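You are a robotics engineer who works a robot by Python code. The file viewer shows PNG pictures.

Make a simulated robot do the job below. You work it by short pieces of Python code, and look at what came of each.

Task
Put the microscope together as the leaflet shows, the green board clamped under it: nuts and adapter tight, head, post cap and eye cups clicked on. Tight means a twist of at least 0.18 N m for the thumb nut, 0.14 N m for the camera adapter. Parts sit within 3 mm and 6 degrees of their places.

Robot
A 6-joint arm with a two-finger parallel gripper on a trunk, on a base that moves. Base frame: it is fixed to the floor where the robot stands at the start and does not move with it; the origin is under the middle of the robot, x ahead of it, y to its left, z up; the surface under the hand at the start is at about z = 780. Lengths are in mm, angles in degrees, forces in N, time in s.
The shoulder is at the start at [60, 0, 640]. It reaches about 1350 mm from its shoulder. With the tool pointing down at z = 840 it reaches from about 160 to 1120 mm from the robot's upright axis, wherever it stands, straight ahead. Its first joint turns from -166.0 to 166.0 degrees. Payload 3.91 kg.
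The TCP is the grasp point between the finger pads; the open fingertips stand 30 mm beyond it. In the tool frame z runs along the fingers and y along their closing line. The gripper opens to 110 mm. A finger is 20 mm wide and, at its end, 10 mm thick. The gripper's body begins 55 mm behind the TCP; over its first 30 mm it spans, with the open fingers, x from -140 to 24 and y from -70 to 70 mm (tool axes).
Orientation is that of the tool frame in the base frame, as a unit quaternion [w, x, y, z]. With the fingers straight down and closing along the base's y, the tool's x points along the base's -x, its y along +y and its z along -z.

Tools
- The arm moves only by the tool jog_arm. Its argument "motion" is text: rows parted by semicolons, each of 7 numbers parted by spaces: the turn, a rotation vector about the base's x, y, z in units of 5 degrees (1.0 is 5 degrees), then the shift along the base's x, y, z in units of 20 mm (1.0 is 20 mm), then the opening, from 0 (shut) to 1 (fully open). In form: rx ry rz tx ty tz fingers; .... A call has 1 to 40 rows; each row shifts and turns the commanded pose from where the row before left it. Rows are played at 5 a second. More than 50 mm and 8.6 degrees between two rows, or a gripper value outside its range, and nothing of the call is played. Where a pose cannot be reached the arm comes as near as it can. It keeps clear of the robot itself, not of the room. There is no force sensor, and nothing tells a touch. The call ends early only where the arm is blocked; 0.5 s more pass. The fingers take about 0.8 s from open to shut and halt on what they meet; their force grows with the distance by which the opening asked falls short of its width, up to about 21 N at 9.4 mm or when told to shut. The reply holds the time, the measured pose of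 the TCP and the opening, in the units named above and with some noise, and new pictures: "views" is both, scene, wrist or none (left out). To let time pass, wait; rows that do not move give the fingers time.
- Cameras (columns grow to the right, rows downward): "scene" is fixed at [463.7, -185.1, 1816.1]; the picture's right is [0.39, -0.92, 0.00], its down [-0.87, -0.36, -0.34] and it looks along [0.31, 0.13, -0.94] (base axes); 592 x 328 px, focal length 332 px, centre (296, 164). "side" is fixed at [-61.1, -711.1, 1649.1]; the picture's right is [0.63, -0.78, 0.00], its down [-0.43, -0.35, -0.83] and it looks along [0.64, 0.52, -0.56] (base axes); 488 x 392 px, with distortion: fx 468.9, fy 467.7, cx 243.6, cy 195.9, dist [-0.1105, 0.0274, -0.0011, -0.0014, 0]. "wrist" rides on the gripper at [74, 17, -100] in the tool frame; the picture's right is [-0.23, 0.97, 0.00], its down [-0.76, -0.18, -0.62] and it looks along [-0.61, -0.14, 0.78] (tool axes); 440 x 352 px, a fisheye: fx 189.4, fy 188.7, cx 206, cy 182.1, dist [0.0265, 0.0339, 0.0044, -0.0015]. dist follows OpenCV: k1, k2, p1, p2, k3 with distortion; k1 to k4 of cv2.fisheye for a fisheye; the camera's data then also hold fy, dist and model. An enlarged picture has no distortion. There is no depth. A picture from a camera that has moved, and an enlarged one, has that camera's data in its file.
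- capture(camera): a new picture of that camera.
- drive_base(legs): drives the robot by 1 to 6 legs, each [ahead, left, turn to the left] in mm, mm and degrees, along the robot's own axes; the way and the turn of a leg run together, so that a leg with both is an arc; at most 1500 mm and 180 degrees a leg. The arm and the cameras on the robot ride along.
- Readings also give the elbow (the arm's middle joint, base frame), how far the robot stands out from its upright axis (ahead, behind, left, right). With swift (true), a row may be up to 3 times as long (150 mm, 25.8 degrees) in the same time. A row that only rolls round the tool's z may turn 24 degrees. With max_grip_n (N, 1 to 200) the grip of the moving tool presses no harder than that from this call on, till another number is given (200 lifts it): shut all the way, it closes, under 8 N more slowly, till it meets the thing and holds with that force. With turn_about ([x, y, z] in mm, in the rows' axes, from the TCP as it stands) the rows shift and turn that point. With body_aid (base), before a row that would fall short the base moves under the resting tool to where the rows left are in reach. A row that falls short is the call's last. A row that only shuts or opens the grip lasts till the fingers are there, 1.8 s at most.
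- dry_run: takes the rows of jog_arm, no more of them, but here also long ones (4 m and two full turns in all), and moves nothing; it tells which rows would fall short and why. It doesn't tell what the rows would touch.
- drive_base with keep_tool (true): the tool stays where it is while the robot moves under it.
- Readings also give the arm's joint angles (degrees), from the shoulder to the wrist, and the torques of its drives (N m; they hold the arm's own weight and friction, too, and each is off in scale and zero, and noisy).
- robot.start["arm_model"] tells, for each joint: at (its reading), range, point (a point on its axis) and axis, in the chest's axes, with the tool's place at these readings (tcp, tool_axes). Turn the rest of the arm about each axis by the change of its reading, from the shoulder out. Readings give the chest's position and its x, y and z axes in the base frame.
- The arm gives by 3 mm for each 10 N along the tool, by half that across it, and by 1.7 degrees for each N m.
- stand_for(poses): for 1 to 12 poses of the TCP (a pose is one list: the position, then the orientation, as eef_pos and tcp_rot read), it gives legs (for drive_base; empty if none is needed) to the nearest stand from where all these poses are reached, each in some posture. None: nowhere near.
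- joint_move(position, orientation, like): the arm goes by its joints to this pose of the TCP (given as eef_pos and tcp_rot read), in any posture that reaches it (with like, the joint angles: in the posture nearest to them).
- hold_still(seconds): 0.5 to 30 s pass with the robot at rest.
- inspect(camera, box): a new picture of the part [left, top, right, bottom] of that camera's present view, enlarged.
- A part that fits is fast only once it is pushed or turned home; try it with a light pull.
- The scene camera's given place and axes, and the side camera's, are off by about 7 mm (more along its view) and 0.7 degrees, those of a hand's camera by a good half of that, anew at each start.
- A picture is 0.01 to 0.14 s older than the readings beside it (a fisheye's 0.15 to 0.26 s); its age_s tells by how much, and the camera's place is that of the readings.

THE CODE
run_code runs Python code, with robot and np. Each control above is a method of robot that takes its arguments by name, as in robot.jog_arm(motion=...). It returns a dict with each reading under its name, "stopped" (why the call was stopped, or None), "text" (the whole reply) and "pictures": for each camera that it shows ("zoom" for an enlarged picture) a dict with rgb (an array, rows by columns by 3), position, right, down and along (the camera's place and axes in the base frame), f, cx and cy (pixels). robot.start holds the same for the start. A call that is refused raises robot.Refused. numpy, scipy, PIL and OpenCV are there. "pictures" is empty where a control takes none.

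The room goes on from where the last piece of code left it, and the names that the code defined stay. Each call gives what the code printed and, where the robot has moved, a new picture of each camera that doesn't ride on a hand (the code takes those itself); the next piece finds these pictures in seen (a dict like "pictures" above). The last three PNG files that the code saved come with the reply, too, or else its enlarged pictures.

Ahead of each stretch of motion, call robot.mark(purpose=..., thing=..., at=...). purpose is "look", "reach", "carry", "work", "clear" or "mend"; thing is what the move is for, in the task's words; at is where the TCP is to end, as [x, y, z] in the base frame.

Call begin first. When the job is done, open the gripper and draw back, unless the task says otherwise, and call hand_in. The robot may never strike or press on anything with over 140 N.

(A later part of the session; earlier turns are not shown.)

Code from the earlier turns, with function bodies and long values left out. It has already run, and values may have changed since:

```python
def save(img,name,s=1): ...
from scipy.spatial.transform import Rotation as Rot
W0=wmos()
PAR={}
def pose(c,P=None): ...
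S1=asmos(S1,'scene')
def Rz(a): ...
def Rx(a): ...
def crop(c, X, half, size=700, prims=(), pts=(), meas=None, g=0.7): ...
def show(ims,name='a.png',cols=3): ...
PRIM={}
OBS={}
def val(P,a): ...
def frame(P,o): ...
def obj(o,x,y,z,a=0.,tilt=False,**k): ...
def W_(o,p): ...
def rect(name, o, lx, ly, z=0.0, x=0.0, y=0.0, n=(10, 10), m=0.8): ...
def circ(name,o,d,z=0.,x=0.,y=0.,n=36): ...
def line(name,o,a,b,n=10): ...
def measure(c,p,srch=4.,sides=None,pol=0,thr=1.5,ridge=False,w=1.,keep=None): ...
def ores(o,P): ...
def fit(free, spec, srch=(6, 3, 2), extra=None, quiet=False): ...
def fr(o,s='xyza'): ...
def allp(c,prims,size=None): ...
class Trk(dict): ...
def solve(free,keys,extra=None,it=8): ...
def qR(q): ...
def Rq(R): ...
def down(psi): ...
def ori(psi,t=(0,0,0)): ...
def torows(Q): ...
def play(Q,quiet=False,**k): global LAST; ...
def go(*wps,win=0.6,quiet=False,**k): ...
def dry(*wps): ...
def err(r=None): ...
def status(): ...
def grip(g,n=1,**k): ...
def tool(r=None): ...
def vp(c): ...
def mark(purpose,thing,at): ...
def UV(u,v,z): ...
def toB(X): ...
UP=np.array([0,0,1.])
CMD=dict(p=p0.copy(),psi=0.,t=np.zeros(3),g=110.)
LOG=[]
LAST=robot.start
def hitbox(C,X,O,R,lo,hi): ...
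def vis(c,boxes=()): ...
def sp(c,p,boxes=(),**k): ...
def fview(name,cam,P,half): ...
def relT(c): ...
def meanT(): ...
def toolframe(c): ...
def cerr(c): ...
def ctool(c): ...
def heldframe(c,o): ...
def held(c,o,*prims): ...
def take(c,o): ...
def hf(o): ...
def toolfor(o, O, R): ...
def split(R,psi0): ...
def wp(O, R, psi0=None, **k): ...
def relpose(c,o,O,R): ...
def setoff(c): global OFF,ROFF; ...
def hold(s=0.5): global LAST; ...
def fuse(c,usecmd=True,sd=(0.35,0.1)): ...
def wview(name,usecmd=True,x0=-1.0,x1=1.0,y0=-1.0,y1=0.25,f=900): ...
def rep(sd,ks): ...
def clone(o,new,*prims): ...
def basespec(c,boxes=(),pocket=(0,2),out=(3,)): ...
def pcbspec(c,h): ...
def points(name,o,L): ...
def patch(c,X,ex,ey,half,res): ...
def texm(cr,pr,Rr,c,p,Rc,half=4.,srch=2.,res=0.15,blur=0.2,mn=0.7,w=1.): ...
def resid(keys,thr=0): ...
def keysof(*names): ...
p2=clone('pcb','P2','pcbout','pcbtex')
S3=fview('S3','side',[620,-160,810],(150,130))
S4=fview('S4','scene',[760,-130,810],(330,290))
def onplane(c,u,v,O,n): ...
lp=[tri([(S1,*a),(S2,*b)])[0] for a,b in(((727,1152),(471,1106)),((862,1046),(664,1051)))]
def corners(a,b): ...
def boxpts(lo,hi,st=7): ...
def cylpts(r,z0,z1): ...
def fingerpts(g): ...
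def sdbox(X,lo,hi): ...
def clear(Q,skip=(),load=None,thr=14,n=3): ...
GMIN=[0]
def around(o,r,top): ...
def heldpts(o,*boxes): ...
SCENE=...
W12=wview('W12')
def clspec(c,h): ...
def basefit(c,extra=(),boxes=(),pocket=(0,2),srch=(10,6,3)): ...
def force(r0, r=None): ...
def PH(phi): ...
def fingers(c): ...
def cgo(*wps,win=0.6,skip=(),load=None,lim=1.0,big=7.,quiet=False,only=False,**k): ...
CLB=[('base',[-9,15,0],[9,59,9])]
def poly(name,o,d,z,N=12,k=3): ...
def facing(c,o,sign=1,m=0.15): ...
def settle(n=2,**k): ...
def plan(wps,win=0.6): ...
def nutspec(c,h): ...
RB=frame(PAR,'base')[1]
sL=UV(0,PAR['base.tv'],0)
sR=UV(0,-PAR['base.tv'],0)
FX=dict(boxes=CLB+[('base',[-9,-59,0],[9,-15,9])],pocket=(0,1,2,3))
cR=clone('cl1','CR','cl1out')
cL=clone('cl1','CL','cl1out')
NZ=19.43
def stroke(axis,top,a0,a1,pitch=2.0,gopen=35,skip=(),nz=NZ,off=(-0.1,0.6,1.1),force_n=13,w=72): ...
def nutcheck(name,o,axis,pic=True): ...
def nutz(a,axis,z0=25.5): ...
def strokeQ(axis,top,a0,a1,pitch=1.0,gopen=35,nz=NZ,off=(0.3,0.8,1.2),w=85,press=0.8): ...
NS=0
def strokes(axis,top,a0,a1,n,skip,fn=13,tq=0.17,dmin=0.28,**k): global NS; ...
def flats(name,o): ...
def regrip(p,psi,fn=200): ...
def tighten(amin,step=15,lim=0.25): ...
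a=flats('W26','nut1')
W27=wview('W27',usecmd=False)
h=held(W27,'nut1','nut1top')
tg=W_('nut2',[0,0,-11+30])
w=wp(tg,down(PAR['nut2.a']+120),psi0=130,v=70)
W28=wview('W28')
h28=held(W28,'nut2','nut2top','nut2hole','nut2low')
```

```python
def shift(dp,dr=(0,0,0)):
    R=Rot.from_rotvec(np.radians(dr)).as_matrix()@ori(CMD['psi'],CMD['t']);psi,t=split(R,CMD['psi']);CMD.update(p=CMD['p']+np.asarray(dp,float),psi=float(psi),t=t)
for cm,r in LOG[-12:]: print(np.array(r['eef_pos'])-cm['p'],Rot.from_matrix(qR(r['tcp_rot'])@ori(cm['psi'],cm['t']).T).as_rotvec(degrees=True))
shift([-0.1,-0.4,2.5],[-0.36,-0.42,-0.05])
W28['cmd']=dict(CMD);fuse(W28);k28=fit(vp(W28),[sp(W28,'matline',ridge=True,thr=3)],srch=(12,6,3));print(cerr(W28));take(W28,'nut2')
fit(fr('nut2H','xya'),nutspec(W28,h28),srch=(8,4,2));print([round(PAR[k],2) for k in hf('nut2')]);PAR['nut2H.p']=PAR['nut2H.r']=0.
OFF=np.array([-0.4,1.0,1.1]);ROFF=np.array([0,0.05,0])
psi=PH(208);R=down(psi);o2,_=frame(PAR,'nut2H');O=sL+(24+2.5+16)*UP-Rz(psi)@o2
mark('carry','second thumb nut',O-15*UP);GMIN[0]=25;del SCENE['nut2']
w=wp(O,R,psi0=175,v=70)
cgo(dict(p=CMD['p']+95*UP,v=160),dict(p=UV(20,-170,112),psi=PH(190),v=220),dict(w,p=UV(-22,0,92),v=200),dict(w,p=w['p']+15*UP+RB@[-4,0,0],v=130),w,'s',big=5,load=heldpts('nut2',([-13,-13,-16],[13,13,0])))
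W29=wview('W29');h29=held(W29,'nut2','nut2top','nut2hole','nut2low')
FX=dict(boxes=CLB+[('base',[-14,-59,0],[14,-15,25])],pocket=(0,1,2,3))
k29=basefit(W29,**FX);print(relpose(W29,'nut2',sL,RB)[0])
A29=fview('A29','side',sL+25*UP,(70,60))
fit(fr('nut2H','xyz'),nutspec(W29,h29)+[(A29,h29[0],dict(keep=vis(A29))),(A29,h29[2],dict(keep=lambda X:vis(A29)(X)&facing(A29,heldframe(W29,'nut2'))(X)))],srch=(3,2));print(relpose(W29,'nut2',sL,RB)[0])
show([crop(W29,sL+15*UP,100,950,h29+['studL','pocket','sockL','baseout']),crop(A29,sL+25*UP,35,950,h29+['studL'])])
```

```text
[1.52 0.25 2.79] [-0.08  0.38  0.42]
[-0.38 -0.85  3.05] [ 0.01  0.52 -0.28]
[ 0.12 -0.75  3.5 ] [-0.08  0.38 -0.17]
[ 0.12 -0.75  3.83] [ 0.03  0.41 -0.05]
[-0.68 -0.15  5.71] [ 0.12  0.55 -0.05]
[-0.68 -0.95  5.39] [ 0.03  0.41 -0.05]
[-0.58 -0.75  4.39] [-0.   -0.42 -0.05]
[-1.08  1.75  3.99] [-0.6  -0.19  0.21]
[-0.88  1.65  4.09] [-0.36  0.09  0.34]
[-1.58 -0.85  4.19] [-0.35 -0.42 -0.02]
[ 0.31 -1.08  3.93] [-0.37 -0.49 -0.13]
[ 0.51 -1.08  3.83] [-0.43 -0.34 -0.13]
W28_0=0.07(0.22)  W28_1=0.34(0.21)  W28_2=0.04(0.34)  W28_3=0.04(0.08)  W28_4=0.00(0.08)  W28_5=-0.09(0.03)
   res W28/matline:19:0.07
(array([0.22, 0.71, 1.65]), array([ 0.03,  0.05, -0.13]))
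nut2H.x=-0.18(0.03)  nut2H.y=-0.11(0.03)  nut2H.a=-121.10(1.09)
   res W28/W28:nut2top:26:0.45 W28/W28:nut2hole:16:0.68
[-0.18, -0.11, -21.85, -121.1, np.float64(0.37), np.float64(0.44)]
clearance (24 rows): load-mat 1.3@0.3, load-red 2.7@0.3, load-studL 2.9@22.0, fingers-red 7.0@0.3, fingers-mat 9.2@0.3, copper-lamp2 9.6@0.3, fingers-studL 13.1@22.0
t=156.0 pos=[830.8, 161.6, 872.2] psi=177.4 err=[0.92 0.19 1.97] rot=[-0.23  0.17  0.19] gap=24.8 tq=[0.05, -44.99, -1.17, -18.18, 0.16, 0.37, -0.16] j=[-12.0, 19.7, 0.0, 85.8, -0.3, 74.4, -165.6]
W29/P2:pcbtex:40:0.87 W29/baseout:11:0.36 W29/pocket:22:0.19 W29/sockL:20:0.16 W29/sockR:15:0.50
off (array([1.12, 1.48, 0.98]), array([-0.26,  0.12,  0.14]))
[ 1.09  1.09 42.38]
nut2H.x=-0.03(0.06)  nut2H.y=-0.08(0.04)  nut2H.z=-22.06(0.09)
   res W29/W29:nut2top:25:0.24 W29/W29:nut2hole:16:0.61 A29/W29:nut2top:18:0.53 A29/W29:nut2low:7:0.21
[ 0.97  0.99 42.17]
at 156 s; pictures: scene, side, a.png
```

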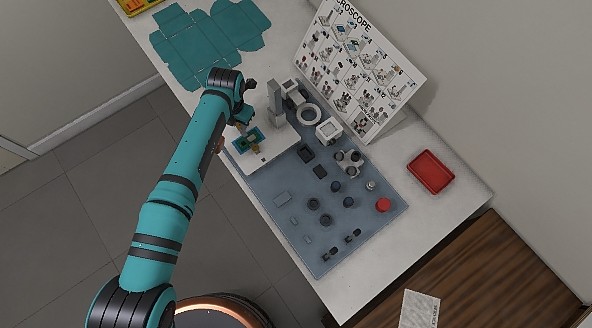

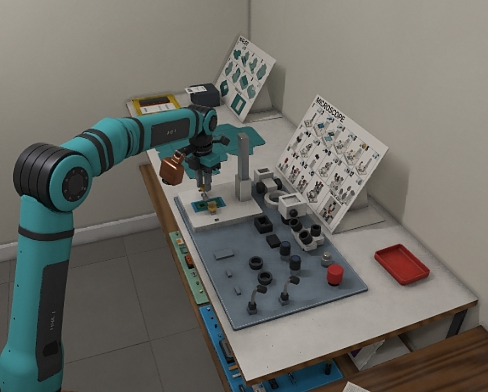

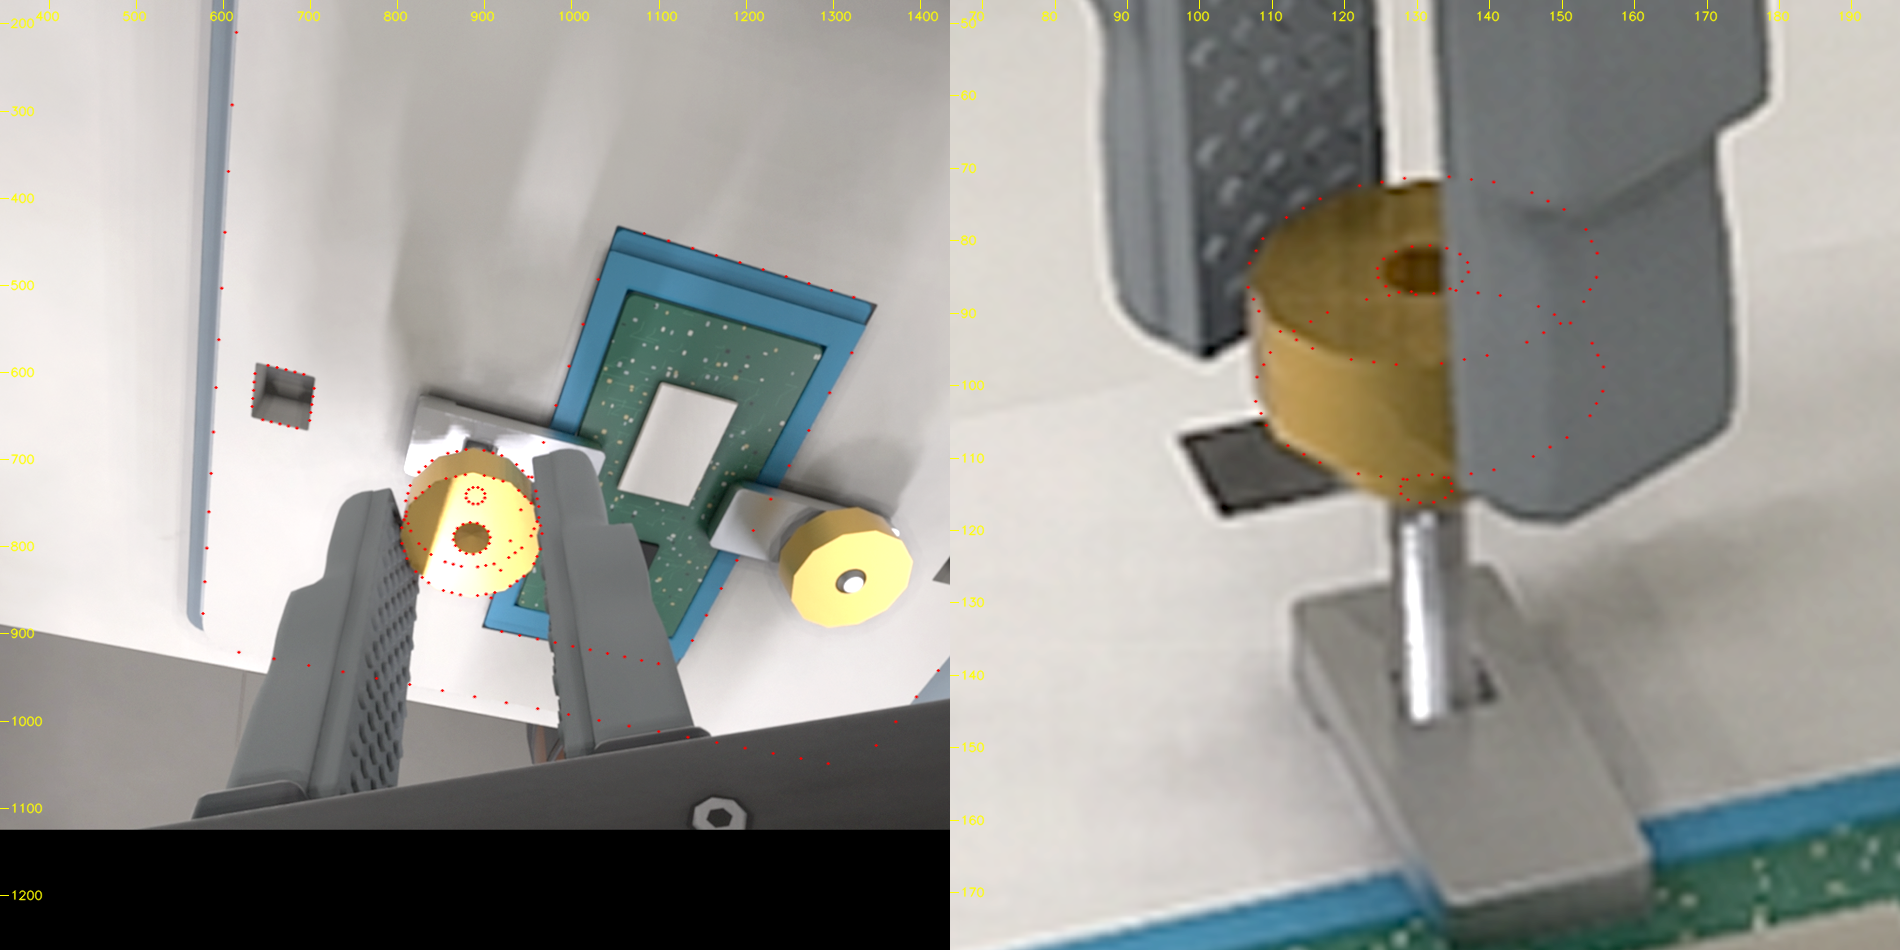

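```python
r0=LAST
p1=CMD['p']+RB@[-0.8,-0.8,0]
go(dict(p=p1-0.8*UP,T=0.4),dict(p=p1-7*UP,v=14),win=0.2);F_=force(r0);print(F_)
if F_.mean()<4:
    go(dict(p=p1-18.3*UP,v=16),'s',win=0.2);F_=force(r0);print(F_)
    a=fview('A30','side',sL+20*UP,(70,60));top=nutz(a,sL,26.5);print(top)
    print(fit(fr('base','xy')[:0]+[],[],quiet=True) if False else '')
    for p in('sockL','sockR'): k=measure(a,p,srch=2,pol=1,keep=vis(a));print(p,ores(OBS[k],PAR).round(1) if k in OBS else None)
    show([crop(a,sL+20*UP,35,800)])
```

```text
t=157.5 pos=[829.9, 161.4, 865.4] psi=177.4 err=[1.11 0.27 2.17] rot=[-0.11  0.05  0.19] gap=24.8 tq=[-0.19, -46.3, -1.09, -16.64, -0.06, 0.73, -0.04] j=[-11.9, 19.6, 0.0, 86.6, -0.2, 73.7, -165.6]
[-1.67  2.82]
t=159.0 pos=[828.1, 162.0, 855.8] psi=177.4 err=[-0.69  0.87  3.87] rot=[-0.11  0.17  0.19] gap=24.8 tq=[0.34, -41.44, -1.57, -14.88, -0.12, 0.64, -0.05] j=[-11.9, 19.8, 0.0, 87.3, -0.1, 72.7, -165.7]
[4.52 6.09]
26.37

sockL [1.6]
sockR None
at 159 s; pictures: scene, side, a.png
```

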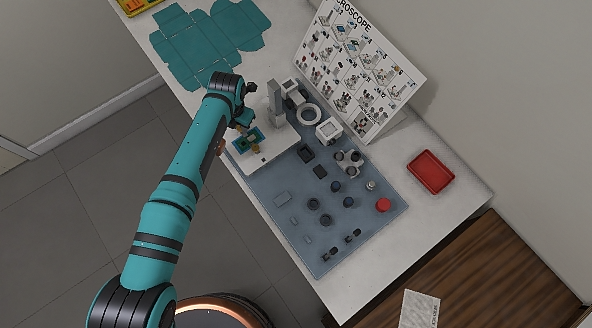

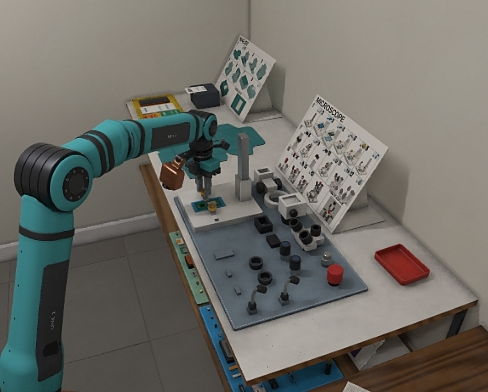

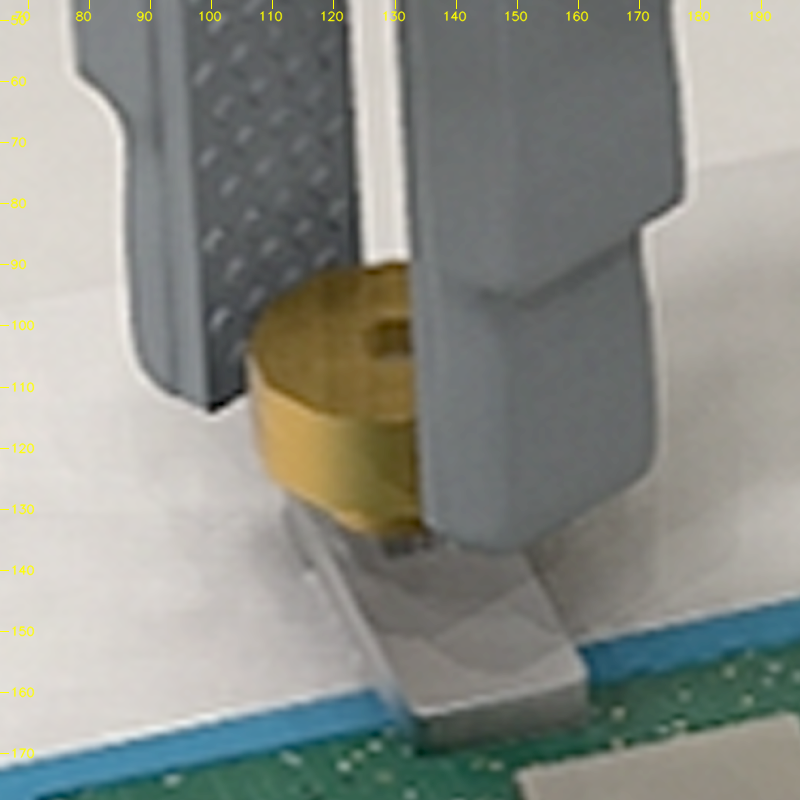

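```python
mark('work','second thumb nut',CMD['p']-4*UP)
cgo(dict(p=CMD['p']+[0,0,0.2],psi=PH(22),w=85),'s',win=0.4,big=5,skip=['studL'],max_grip_n=13)
a=fview('A31','side',sL+20*UP,(45,40));top=nutz(a,sL,26);print(top)
SOFF=np.array([0.2,0.7,1.3])
def strokes(axis,top,a0,a1,n,skip,fn=13,tq=0.17,dmin=0.25,stop=0,**k):
    global NS,SOFF
    for i in range(n):
        Q=strokeQ(axis,top,a0,a1,off=SOFF,**k)
        if i==0:
            b=clear(Q,skip);assert all(v[0]>(1 if kk[0]=='fingers' else 5) for kk,v in b.items())
        r=play(Q,quiet=True,max_grip_n=fn);NS+=1;a=fview(f'N{NS}','side',axis+20*UP,(45,40));new=nutz(a,axis,top-0.5)
        dz=r['eef_pos'][2]-(axis[2]+new+NZ);SOFF=SOFF+[0,0,0.5*dz]
        print(NS,'t',r['time_s'],'top',new,'dz',round(dz,1),'gap',r['finger_gap'],'tq',r['joint torques'],'err',*err());d=top-new;top=new
        if abs(r['joint torques'][6]+0.1)>tq or d<dmin or top<stop: break
    show([crop(a,axis+17*UP,35,800)]);return top
if top<26.2: top=strokes(sL,top,208,22,6,['studL'])
```

```text
clearance (15 rows): camera-post 6.5@3.0, fingers-clL 8.4@0.3, copper-post 13.7@13.0
t=162.2 pos=[829.1, 161.3, 855.2] psi=-8.6 err=[0.31 0.17 3.07] rot=[ 0.24  0.15 -0.01] gap=25.2 tq=[1.7, -43.88, -1.18, -17.58, -0.28, -0.04, -0.14] j=[-11.8, 19.8, 0.0, 87.4, 0.3, 72.5, 20.3]
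25.94
clearance (26 rows): fingers-clL 6.2@25.0, camera-post 6.6@14.3, copper-post 13.7@0.3
9 t 168.9 top 25.26 dz 0.3 gap 25.3 tq [-1.21, -42.68, -1.35, -16.97, 0.3, -0.8, -0.04] err [-0.27  0.19  2.26] [-0.11  0.06 -0.24]
10 t 175.6 top 24.7 dz 0.8 gap 25.0 tq [-1.53, -45.06, -1.23, -16.82, 0.51, -0.05, -0.09] err [0.13 0.09 3.01] [0.11 0.04 0.11]
11 t 182.1 top 24.3 dz 1.3 gap 24.6 tq [-1.43, -45.27, -0.96, -17.12, 0.59, -0.24, -0.06] err [ 1.03 -0.51  4.06] [ 0.02  0.28 -0.01]
12 t 188.8 top 23.71 dz -0.5 gap 23.8 tq [-1.53, -44.31, -1.34, -17.09, 0.51, 0.09, -0.06] err [0.13 0.19 2.7 ] [0.01 0.16 0.11]
13 t 195.6 top 23.24 dz -0.5 gap 23.7 tq [-1.68, -44.78, -1.23, -17.06, 0.36, -0.09, -0.06] err [-0.17  0.19  2.63] [ 0.25  0.38 -0.01]
14 t 202.1 top 22.75 dz 0.0 gap 23.7 tq [-1.67, -45.01, -1.13, -17.0, 0.22, 0.02, -0.09] err [-0.17  0.19  2.87] [0.25 0.38 0.11]
at 202 s; pictures: scene, side, a.png
```

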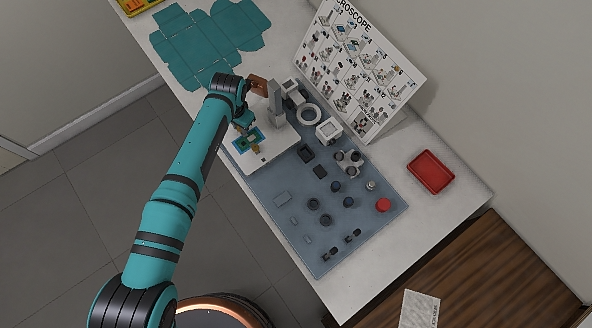

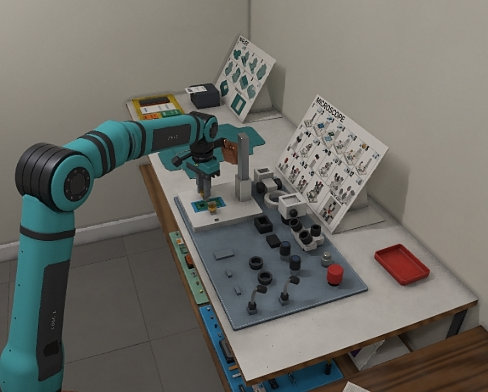

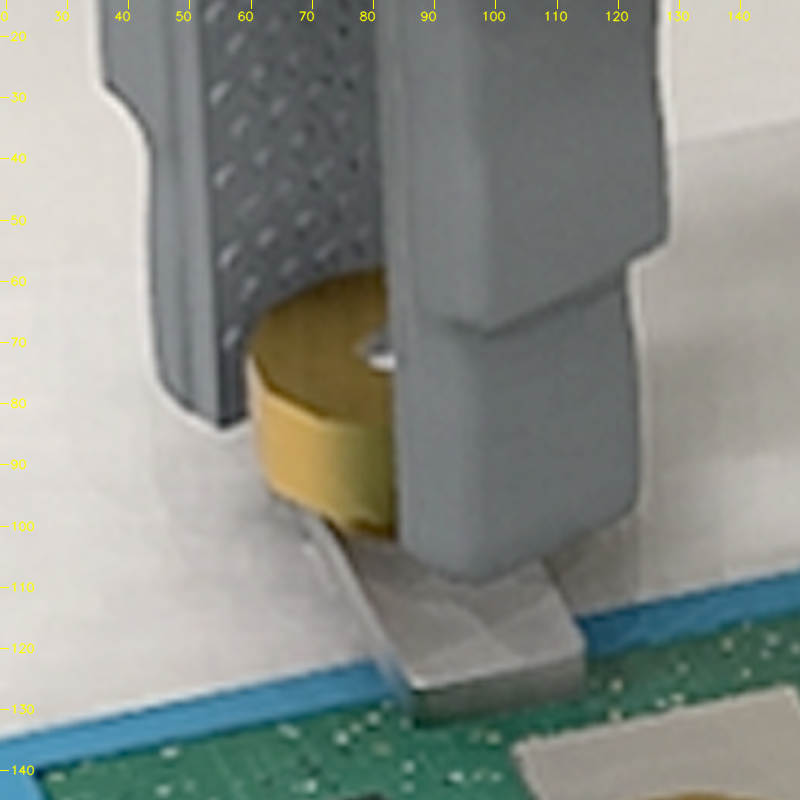

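```python
top=strokes(sL,top,208,22,1,['studL'])
PAR['nut2H.z']=-19.5;PAR['nut2H.x']=0.
a=flats('W32','nut2')
regrip(sL+(22.2+NZ)*UP-SOFF,CMD['psi']+a+(180 if a<5 else 150))
go(dict(psi=CMD['psi']-36,w=60),win=0.2)
if LAST['joint torques'][6]<0.12: print(tighten(22,step=15,lim=0.24))
```

```text
clearance (26 rows): fingers-clL 2.3@25.0, camera-post 6.6@14.3, fingers-plate 10.3@25.0
15 t 208.9 top 22.37 dz -0.4 gap 24.9 tq [-2.93, -45.16, -1.22, -17.45, 0.79, 0.03, 0.12] err [ 1.93 -1.11  2.58] [0.02 0.28 0.33]
flats [[0.67, -14.24], [0.84, -11.17], [0.94, -14.35]]
t=212.1 pos=[828.2, 161.2, 851.1] psi=157.2 err=[-1.27 -0.61  4.32] rot=[-0.29 -0.24 -0.01] gap=24.9 tq=[-1.52, -43.72, -1.15, -16.5, 0.43, 0.21, -0.07] j=[-12.0, 20.0, 0.0, 87.7, -0.3, 72.1, -145.2]
t=213.4 pos=[827.9, 161.7, 850.7] psi=121.2 err=[-1.57 -0.11  3.92] rot=[-0.41  0.02  0.43] gap=23.9 tq=[-0.74, -46.78, -1.02, -18.02, 0.56, 0.11, 0.24] j=[-12.1, 20.0, 0.0, 87.7, -0.5, 72.2, -109.4]
at 213 s; pictures: scene, side, a.png, b.png
```

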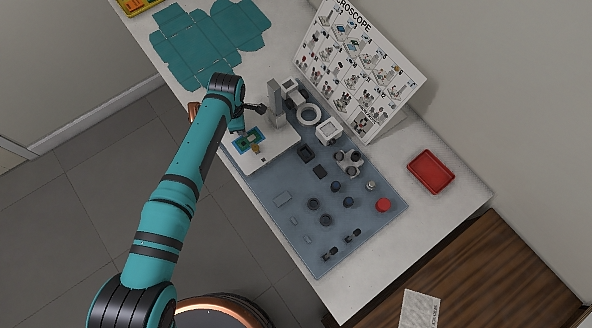

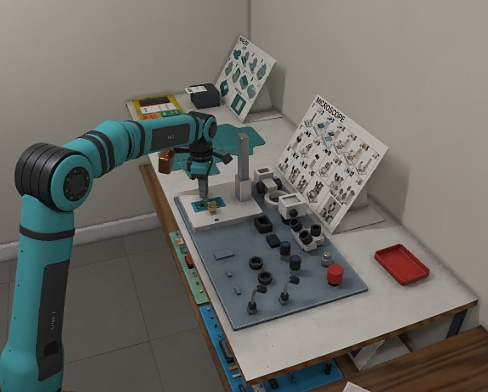

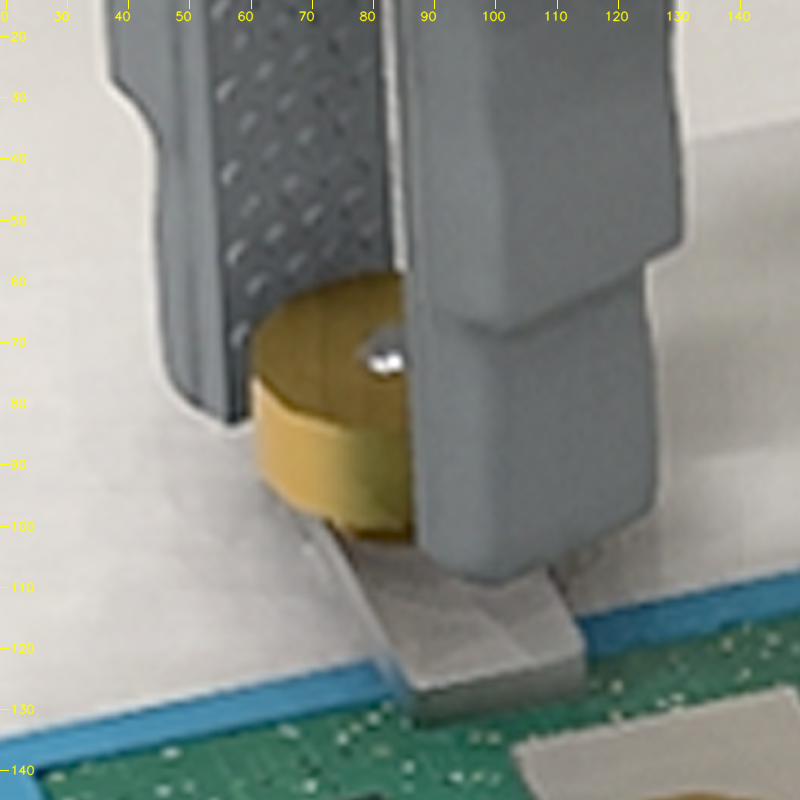

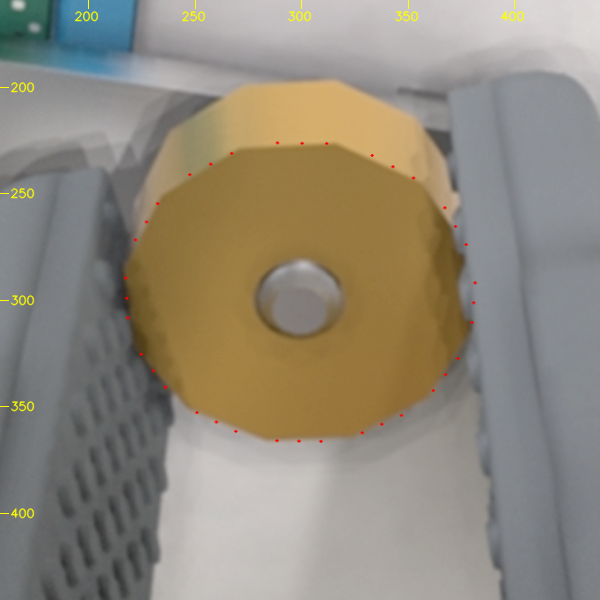

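```python
hold(0.5);status()
W33=wview('W33',usecmd=False);k33=basefit(W33,**FX)
PAR.update({'lamp.s':16.,'lamp.h':-16.,'lamp.hs':24.})
for n,p in zip(('lamp1','lamp2'),lp):
    obj(n,*p,PAR['base.a']);rect(n+'top',n,'lamp.s','lamp.s',n=(5,5),m=.65);rect(n+'bot',n,'lamp.s','lamp.s',z='lamp.h',n=(5,5),m=.65)
fit(fr('lamp1')+['lamp.s'],[(W12,'lamp1top',dict(sides=[1,2,3],thr=.7)),(S4,'lamp1top',dict(sides=[1,2,3])),(S3,'lamp1top',dict(thr=.7)),(W0,'lamp1top',dict(sides=[1,2,3],thr=.7))],srch=(6,3,2))
fit(fr('lamp2'),[(S4,'lamp2top',dict(sides=[1,2,3])),(S1,'lamp2top',dict(sides=[1,2,3])),(S3,'lamp2top',dict(thr=.7)),(W0,'lamp2top',dict(sides=[1,2,3],thr=.7))],srch=(4,3,2))
fit(['lamp.h'],[(S3,'lamp1bot',dict(sides=[3])),(S3,'lamp2bot',dict(sides=[3])),(W12,'lamp1bot',dict(sides=[2]))],srch=(4,2))
print(toB(W_('lamp1',[0,0,0])),toB(W_('lamp2',[0,0,0])),PAR['mat.z'])
show([crop(W33,UV(0,10,8),85,900,cR+cL+p2[:1])]+[crop(W12,W_('lamp1',[0,0,0]),22,900,['lamp1top','lamp1bot'])],'a.png')
show([crop(c,W_(n,[0,0,-6]),20,480,[n+'top',n+'bot']) for n in('lamp1','lamp2') for c in(S3,S4,W0)],'b.png')
```

```text
t=213.9 pos=[827.9, 161.7, 850.7] psi=121.2 err=[-1.57 -0.11  3.92] rot=[-0.41  0.02  0.27] gap=23.9 tq=[-0.82, -47.2, -1.2, -18.37, 0.42, 0.19, 0.11] j=[-12.1, 20.0, 0.0, 87.7, -0.5, 72.2, -109.2]
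W33/P2:pcbtex:48:0.36 W33/pocket:29:0.52 W33/sockR:20:0.17
off (array([-0.08,  1.07,  3.54]), array([-0.58, -0.18,  0.4 ]))
lamp1.x=558.45(0.04)  lamp1.y=-243.70(0.03)  lamp1.z=814.95(0.13)  lamp1.a=-30.76(0.26)  lamp.s=16.40(0.04)
   res W12/lamp1top:14:0.13 S4/lamp1top:15:0.73 S3/lamp1top:20:0.70 W0/lamp1top:8:0.86
lamp2.x=631.99(0.09)  lamp2.y=-286.52(0.07)  lamp2.z=814.27(0.14)  lamp2.a=-30.51(0.77)
   res S4/lamp2top:15:0.40 S1/lamp2top:15:0.29 S3/lamp2top:18:0.56 W0/lamp2top:14:0.27
lamp.h=-17.26(0.14)
   res S3/lamp1bot:5:0.29 S3/lamp2bot:4:0.31 W12/lamp1bot:5:0.51
[ -26.71 -444.68    7.97] [  58.38 -444.11    7.29] 786.7108866795676
at 214 s; pictures: scene, side, a.png, b.png
```

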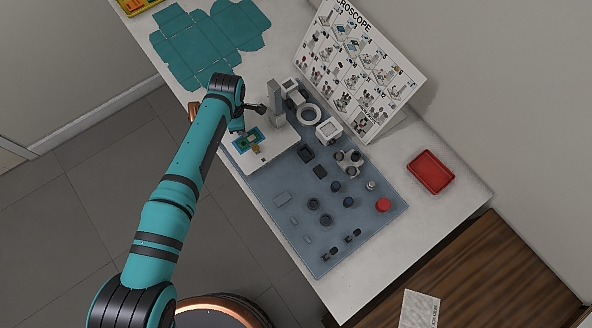

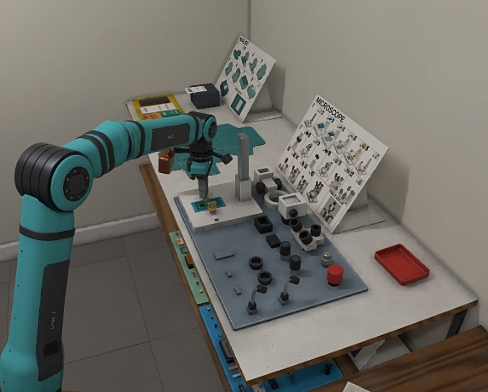

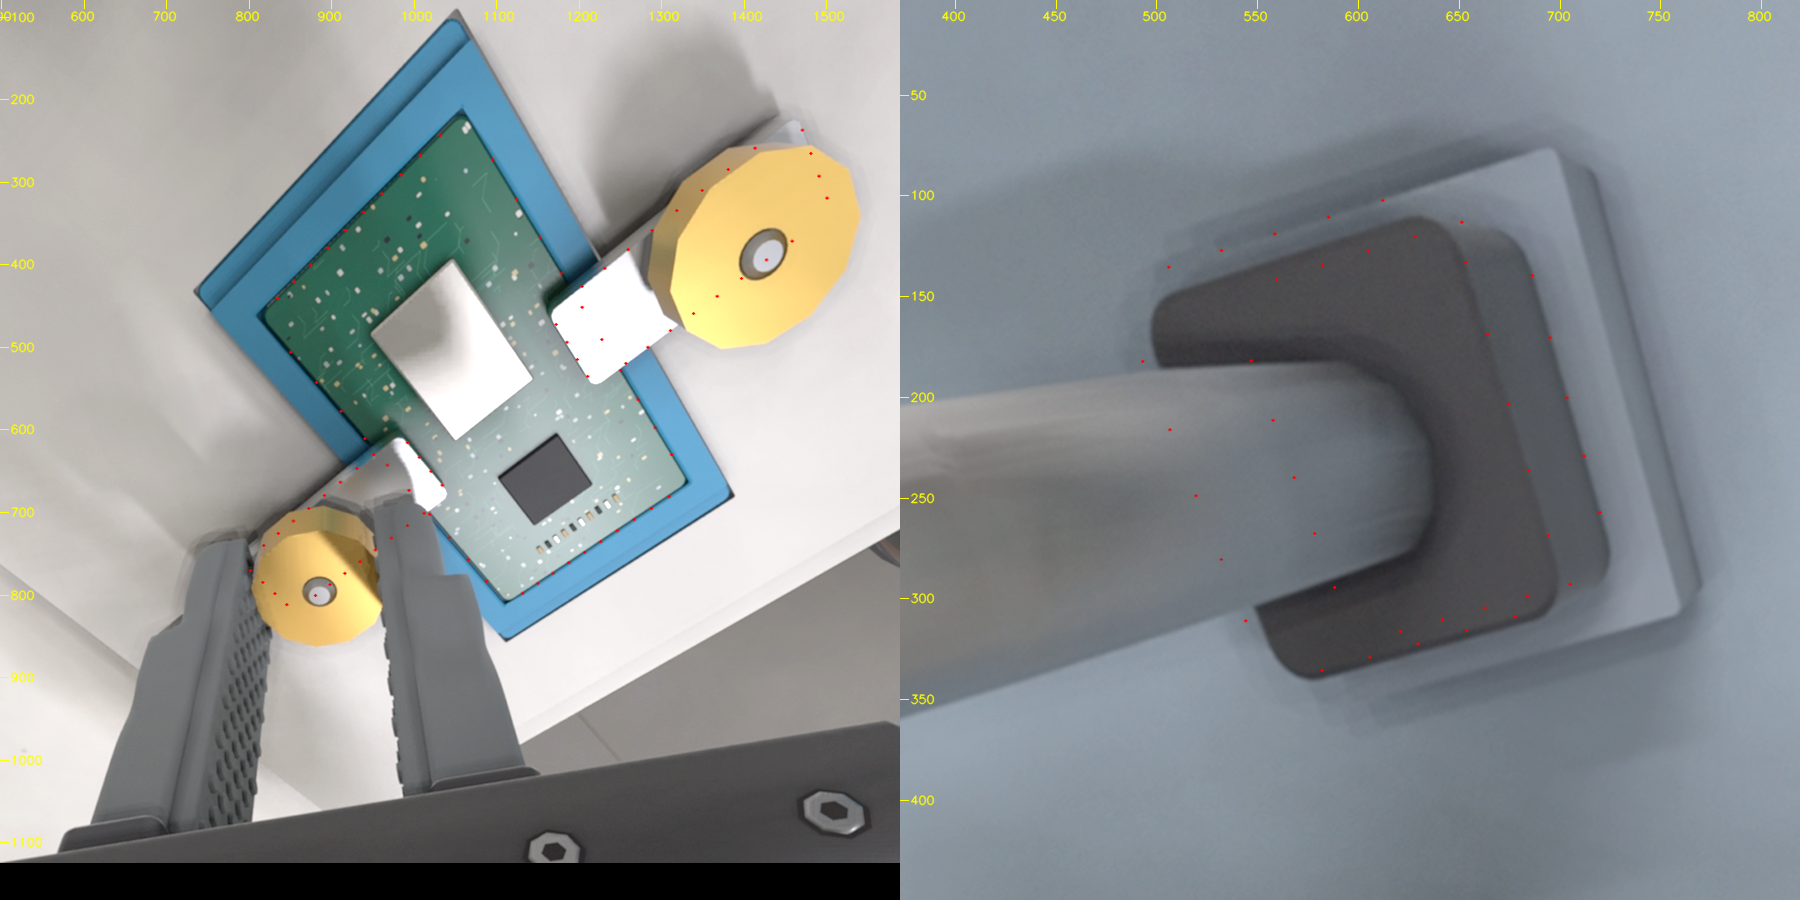

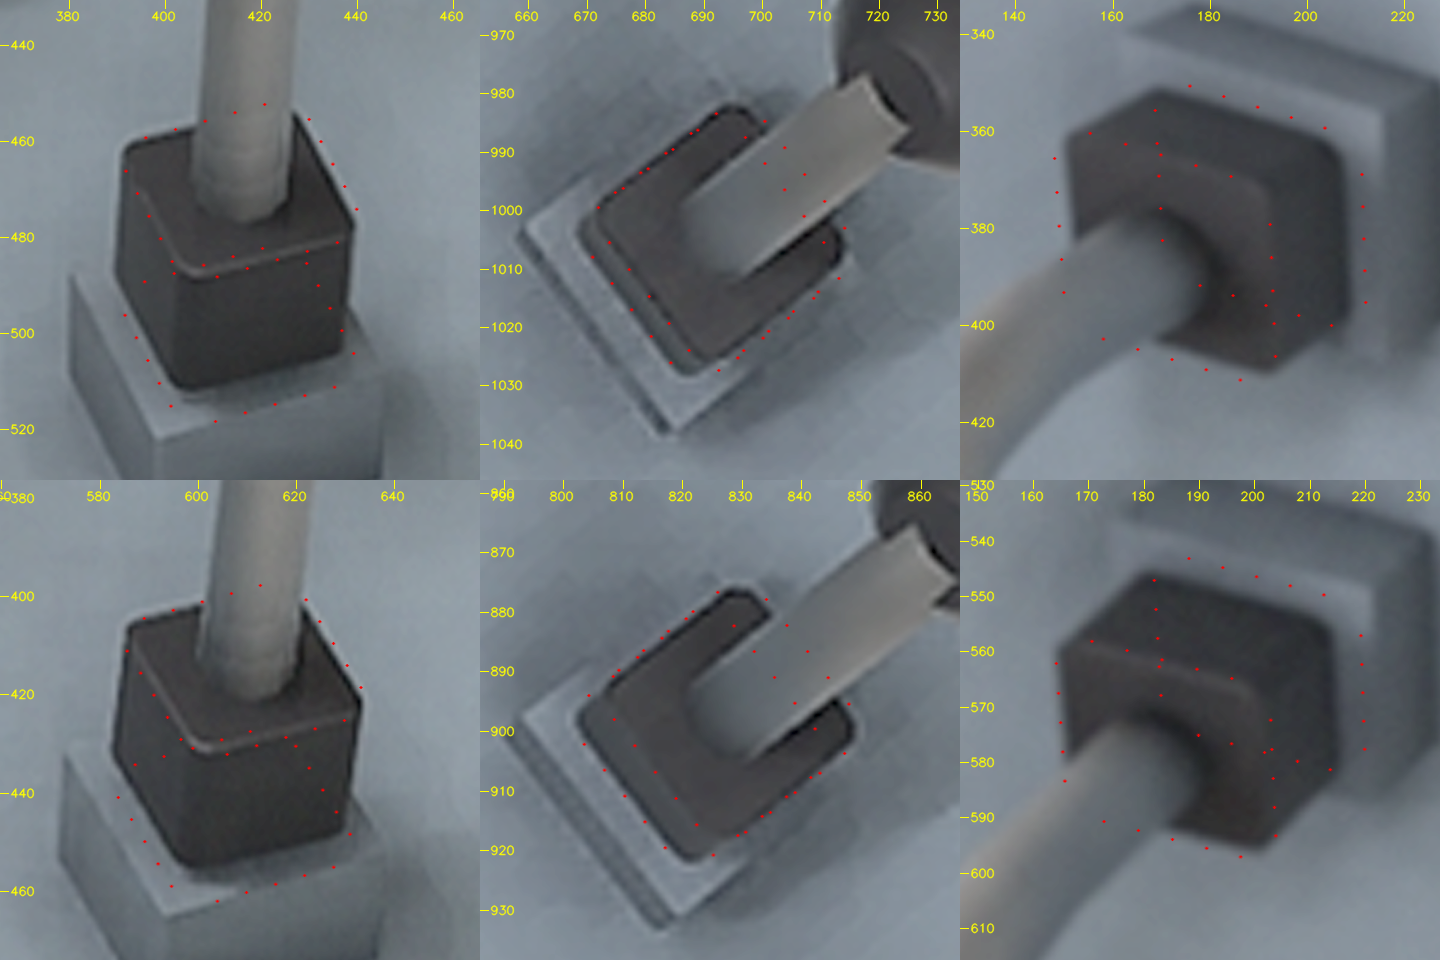

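```python
def sil(c,top,bot,F,pol=1,no=(),vz=True,**k):
    O,R=frame(PAR,F);b=(pose(c)[0]-O)@R;X=(PRIM[top](PAR)[0]-O)@R;sd=PRIM[top].side;N=np.array([[1,0],[0,1],[-1,0],[0,-1]])
    f=[s for s in range(4) if N[s]@(b[:2]-X[sd==s].mean(0)[:2])>0];kp=dict(keep=vis(c)) if vz else {}
    return [(c,top,dict(sides=[s for s in range(4) if s not in f and s not in no],pol=pol,**kp,**k)),(c,bot,dict(sides=[s for s in f if s not in no],pol=pol,**kp,**k))]
PAR.update({'lamp.s':16.,'lamp.h':-14.,'lamp1.z':815.,'lamp2.z':815.})
S=sum([sil(c,n+'top',n+'bot',n,no=[0] if c is not S3 else [],vz=False) for n in('lamp1','lamp2') for c in(S3,S4,W0)],[])+sil(W12,'lamp1top','lamp1bot','lamp1',no=[0],vz=False)
fit(fr('lamp1')+fr('lamp2')+['lamp.s','lamp.h'],S,srch=(10,5,3))
print(toB(W_('lamp1',[0,0,0])),toB(W_('lamp2',[0,0,0])))
show([crop(c,W_(n,[0,0,-6]),20,480,[n+'top',n+'bot']) for n in('lamp1','lamp2') for c in(S3,S4,W0,W12)],'b.png',4)
```

```text
lamp1.x=558.10(0.04)  lamp1.y=-242.81(0.03)  lamp1.z=814.66(0.18)  lamp1.a=-30.62(0.25)  lamp2.x=631.55(0.09)  lamp2.y=-286.37(0.08)  lamp2.z=814.56(0.17)  lamp2.a=-30.77(0.82)  lamp.s=15.99(0.05)  lamp.h=-13.75(0.20)
   res S3/lamp1top:8:1.05 S3/lamp1bot:10:0.49 S4/lamp1top:10:0.09 S4/lamp1bot:5:0.02 W0/lamp1top:4:0.20 W0/lamp1bot:10:0.44 S3/lamp2top:8:0.21 S3/lamp2bot:10:0.12 S4/lamp2top:10:0.22 S4/lamp2bot:5:0.47 W0/lamp2top:5:0.39 W0/lamp2bot:10:0.19 W12/lamp1top:10:0.11 W12/lamp1bot:5:0.25
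[ -27.47 -444.1     7.68] [  57.93 -444.2     7.58]
at 214 s; pictures: b.png
```

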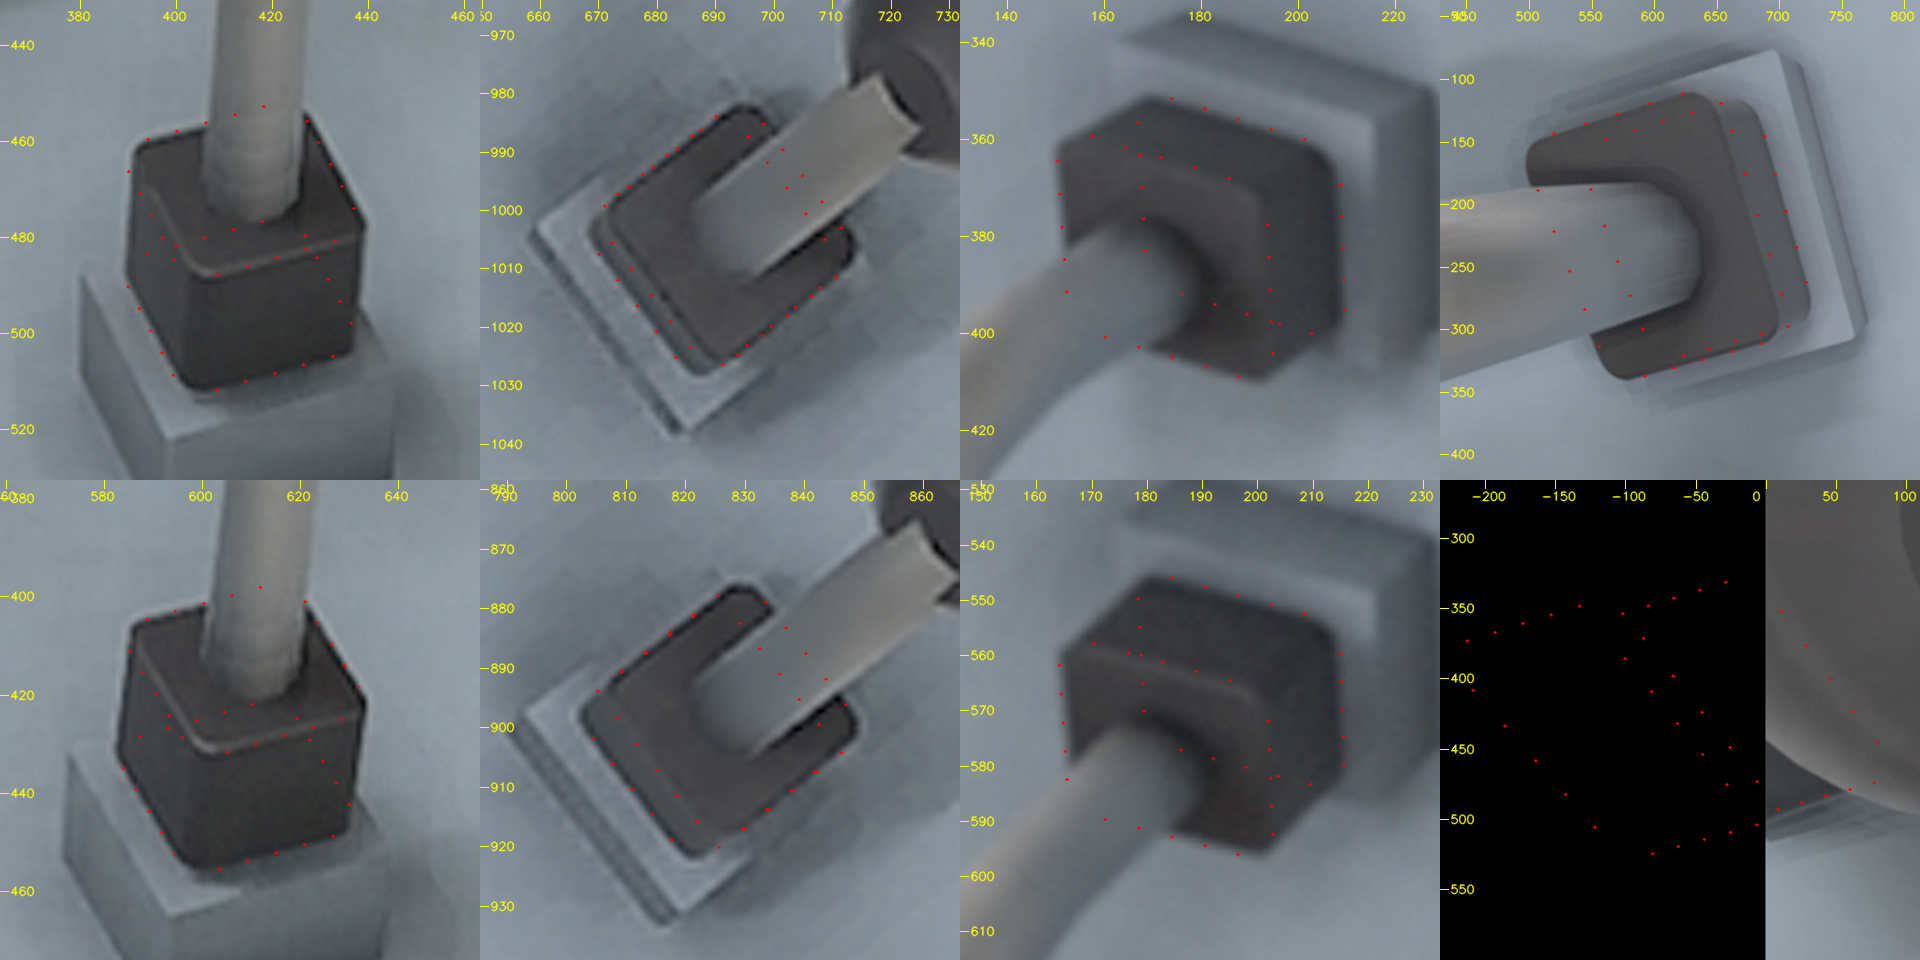

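```python
mark('clear','second thumb nut',CMD['p']+60*UP)
grip(36,2,max_grip_n=200);GMIN[0]=0;SCENE['studL']=([-13,30,0],[13,56,24])
shift([-0.5,-0.3,2.5],[-0.35,-0.2,0])
OFF=np.array([0,-0.5,1.2]);ROFF=np.array([0,0.05,0.0])
tg=W_('lamp2',[-3.5,0,-12+30]);w=wp(tg,down(PAR['base.a']),psi0=-30,v=80)
mark('reach','lamp',tg)
cgo(dict(p=UV(-3,43,85),v=130),dict(p=UV(-25,-150,115),psi=PH(95),v=210),dict(w,p=w['p']+82*UP,v=210),dict(w,p=w['p']+25*UP,v=110),w,'s',skip=['plate','studL','lamp2'],big=5)
W34=wview('W34')
k34=fit(vp(W34),[sp(W34,'matline',ridge=True,thr=3),sp(W34,'cl2out',thr=99)]+sil(W34,'lamp1top','lamp1bot','lamp1',no=[0]),srch=(14,6,3));print(cerr(W34))
A34=fview('A34','side',W_('lamp2',[0,0,20]),(70,70))
save(allp(W34,['matline','lamp1top','lamp2top','lamp2bot','cup2in']),'a.png');show([crop(A34,W_('lamp2',[0,0,20]),55,700,['lamp2top'])],'b.png')
```

```text
t=214.7 pos=[828.1, 161.5, 851.0] psi=121.2 err=[-1.37 -0.31  4.22] rot=[-0.41  0.02  0.27] gap=35.8 tq=[-0.89, -45.71, -1.46, -17.39, 0.35, 0.2, -0.02] j=[-12.1, 20.0, 0.0, 87.6, -0.6, 72.3, -109.2]
clearance (30 rows): fingers-clL 7.3@0.3
t=221.6 pos=[628.4, -283.0, 831.9] psi=-30.6 err=[-0.14  1.07  0.54] rot=[-0.22  0.11  0.22] gap=35.8 tq=[-1.03, -32.47, -1.44, -17.11, 0.12, -0.03, -0.05] j=[26.4, 6.6, 0.0, 107.8, -0.2, 65.4, 4.1]
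W34_0=-0.72(0.18)  W34_1=-0.00(0.17)  W34_2=-0.47(0.22)  W34_3=0.06(0.07)  W34_4=0.07(0.08)  W34_5=-0.04(0.05)
   res W34/matline:6:0.37 W34/lamp1top:6:0.06 W34/lamp1bot:5:0.27
(array([-0.86,  1.1 ,  0.2 ]), array([-0.05,  0.09,  0.12]))
at 222 s; pictures: scene, side, a.png, b.png
```

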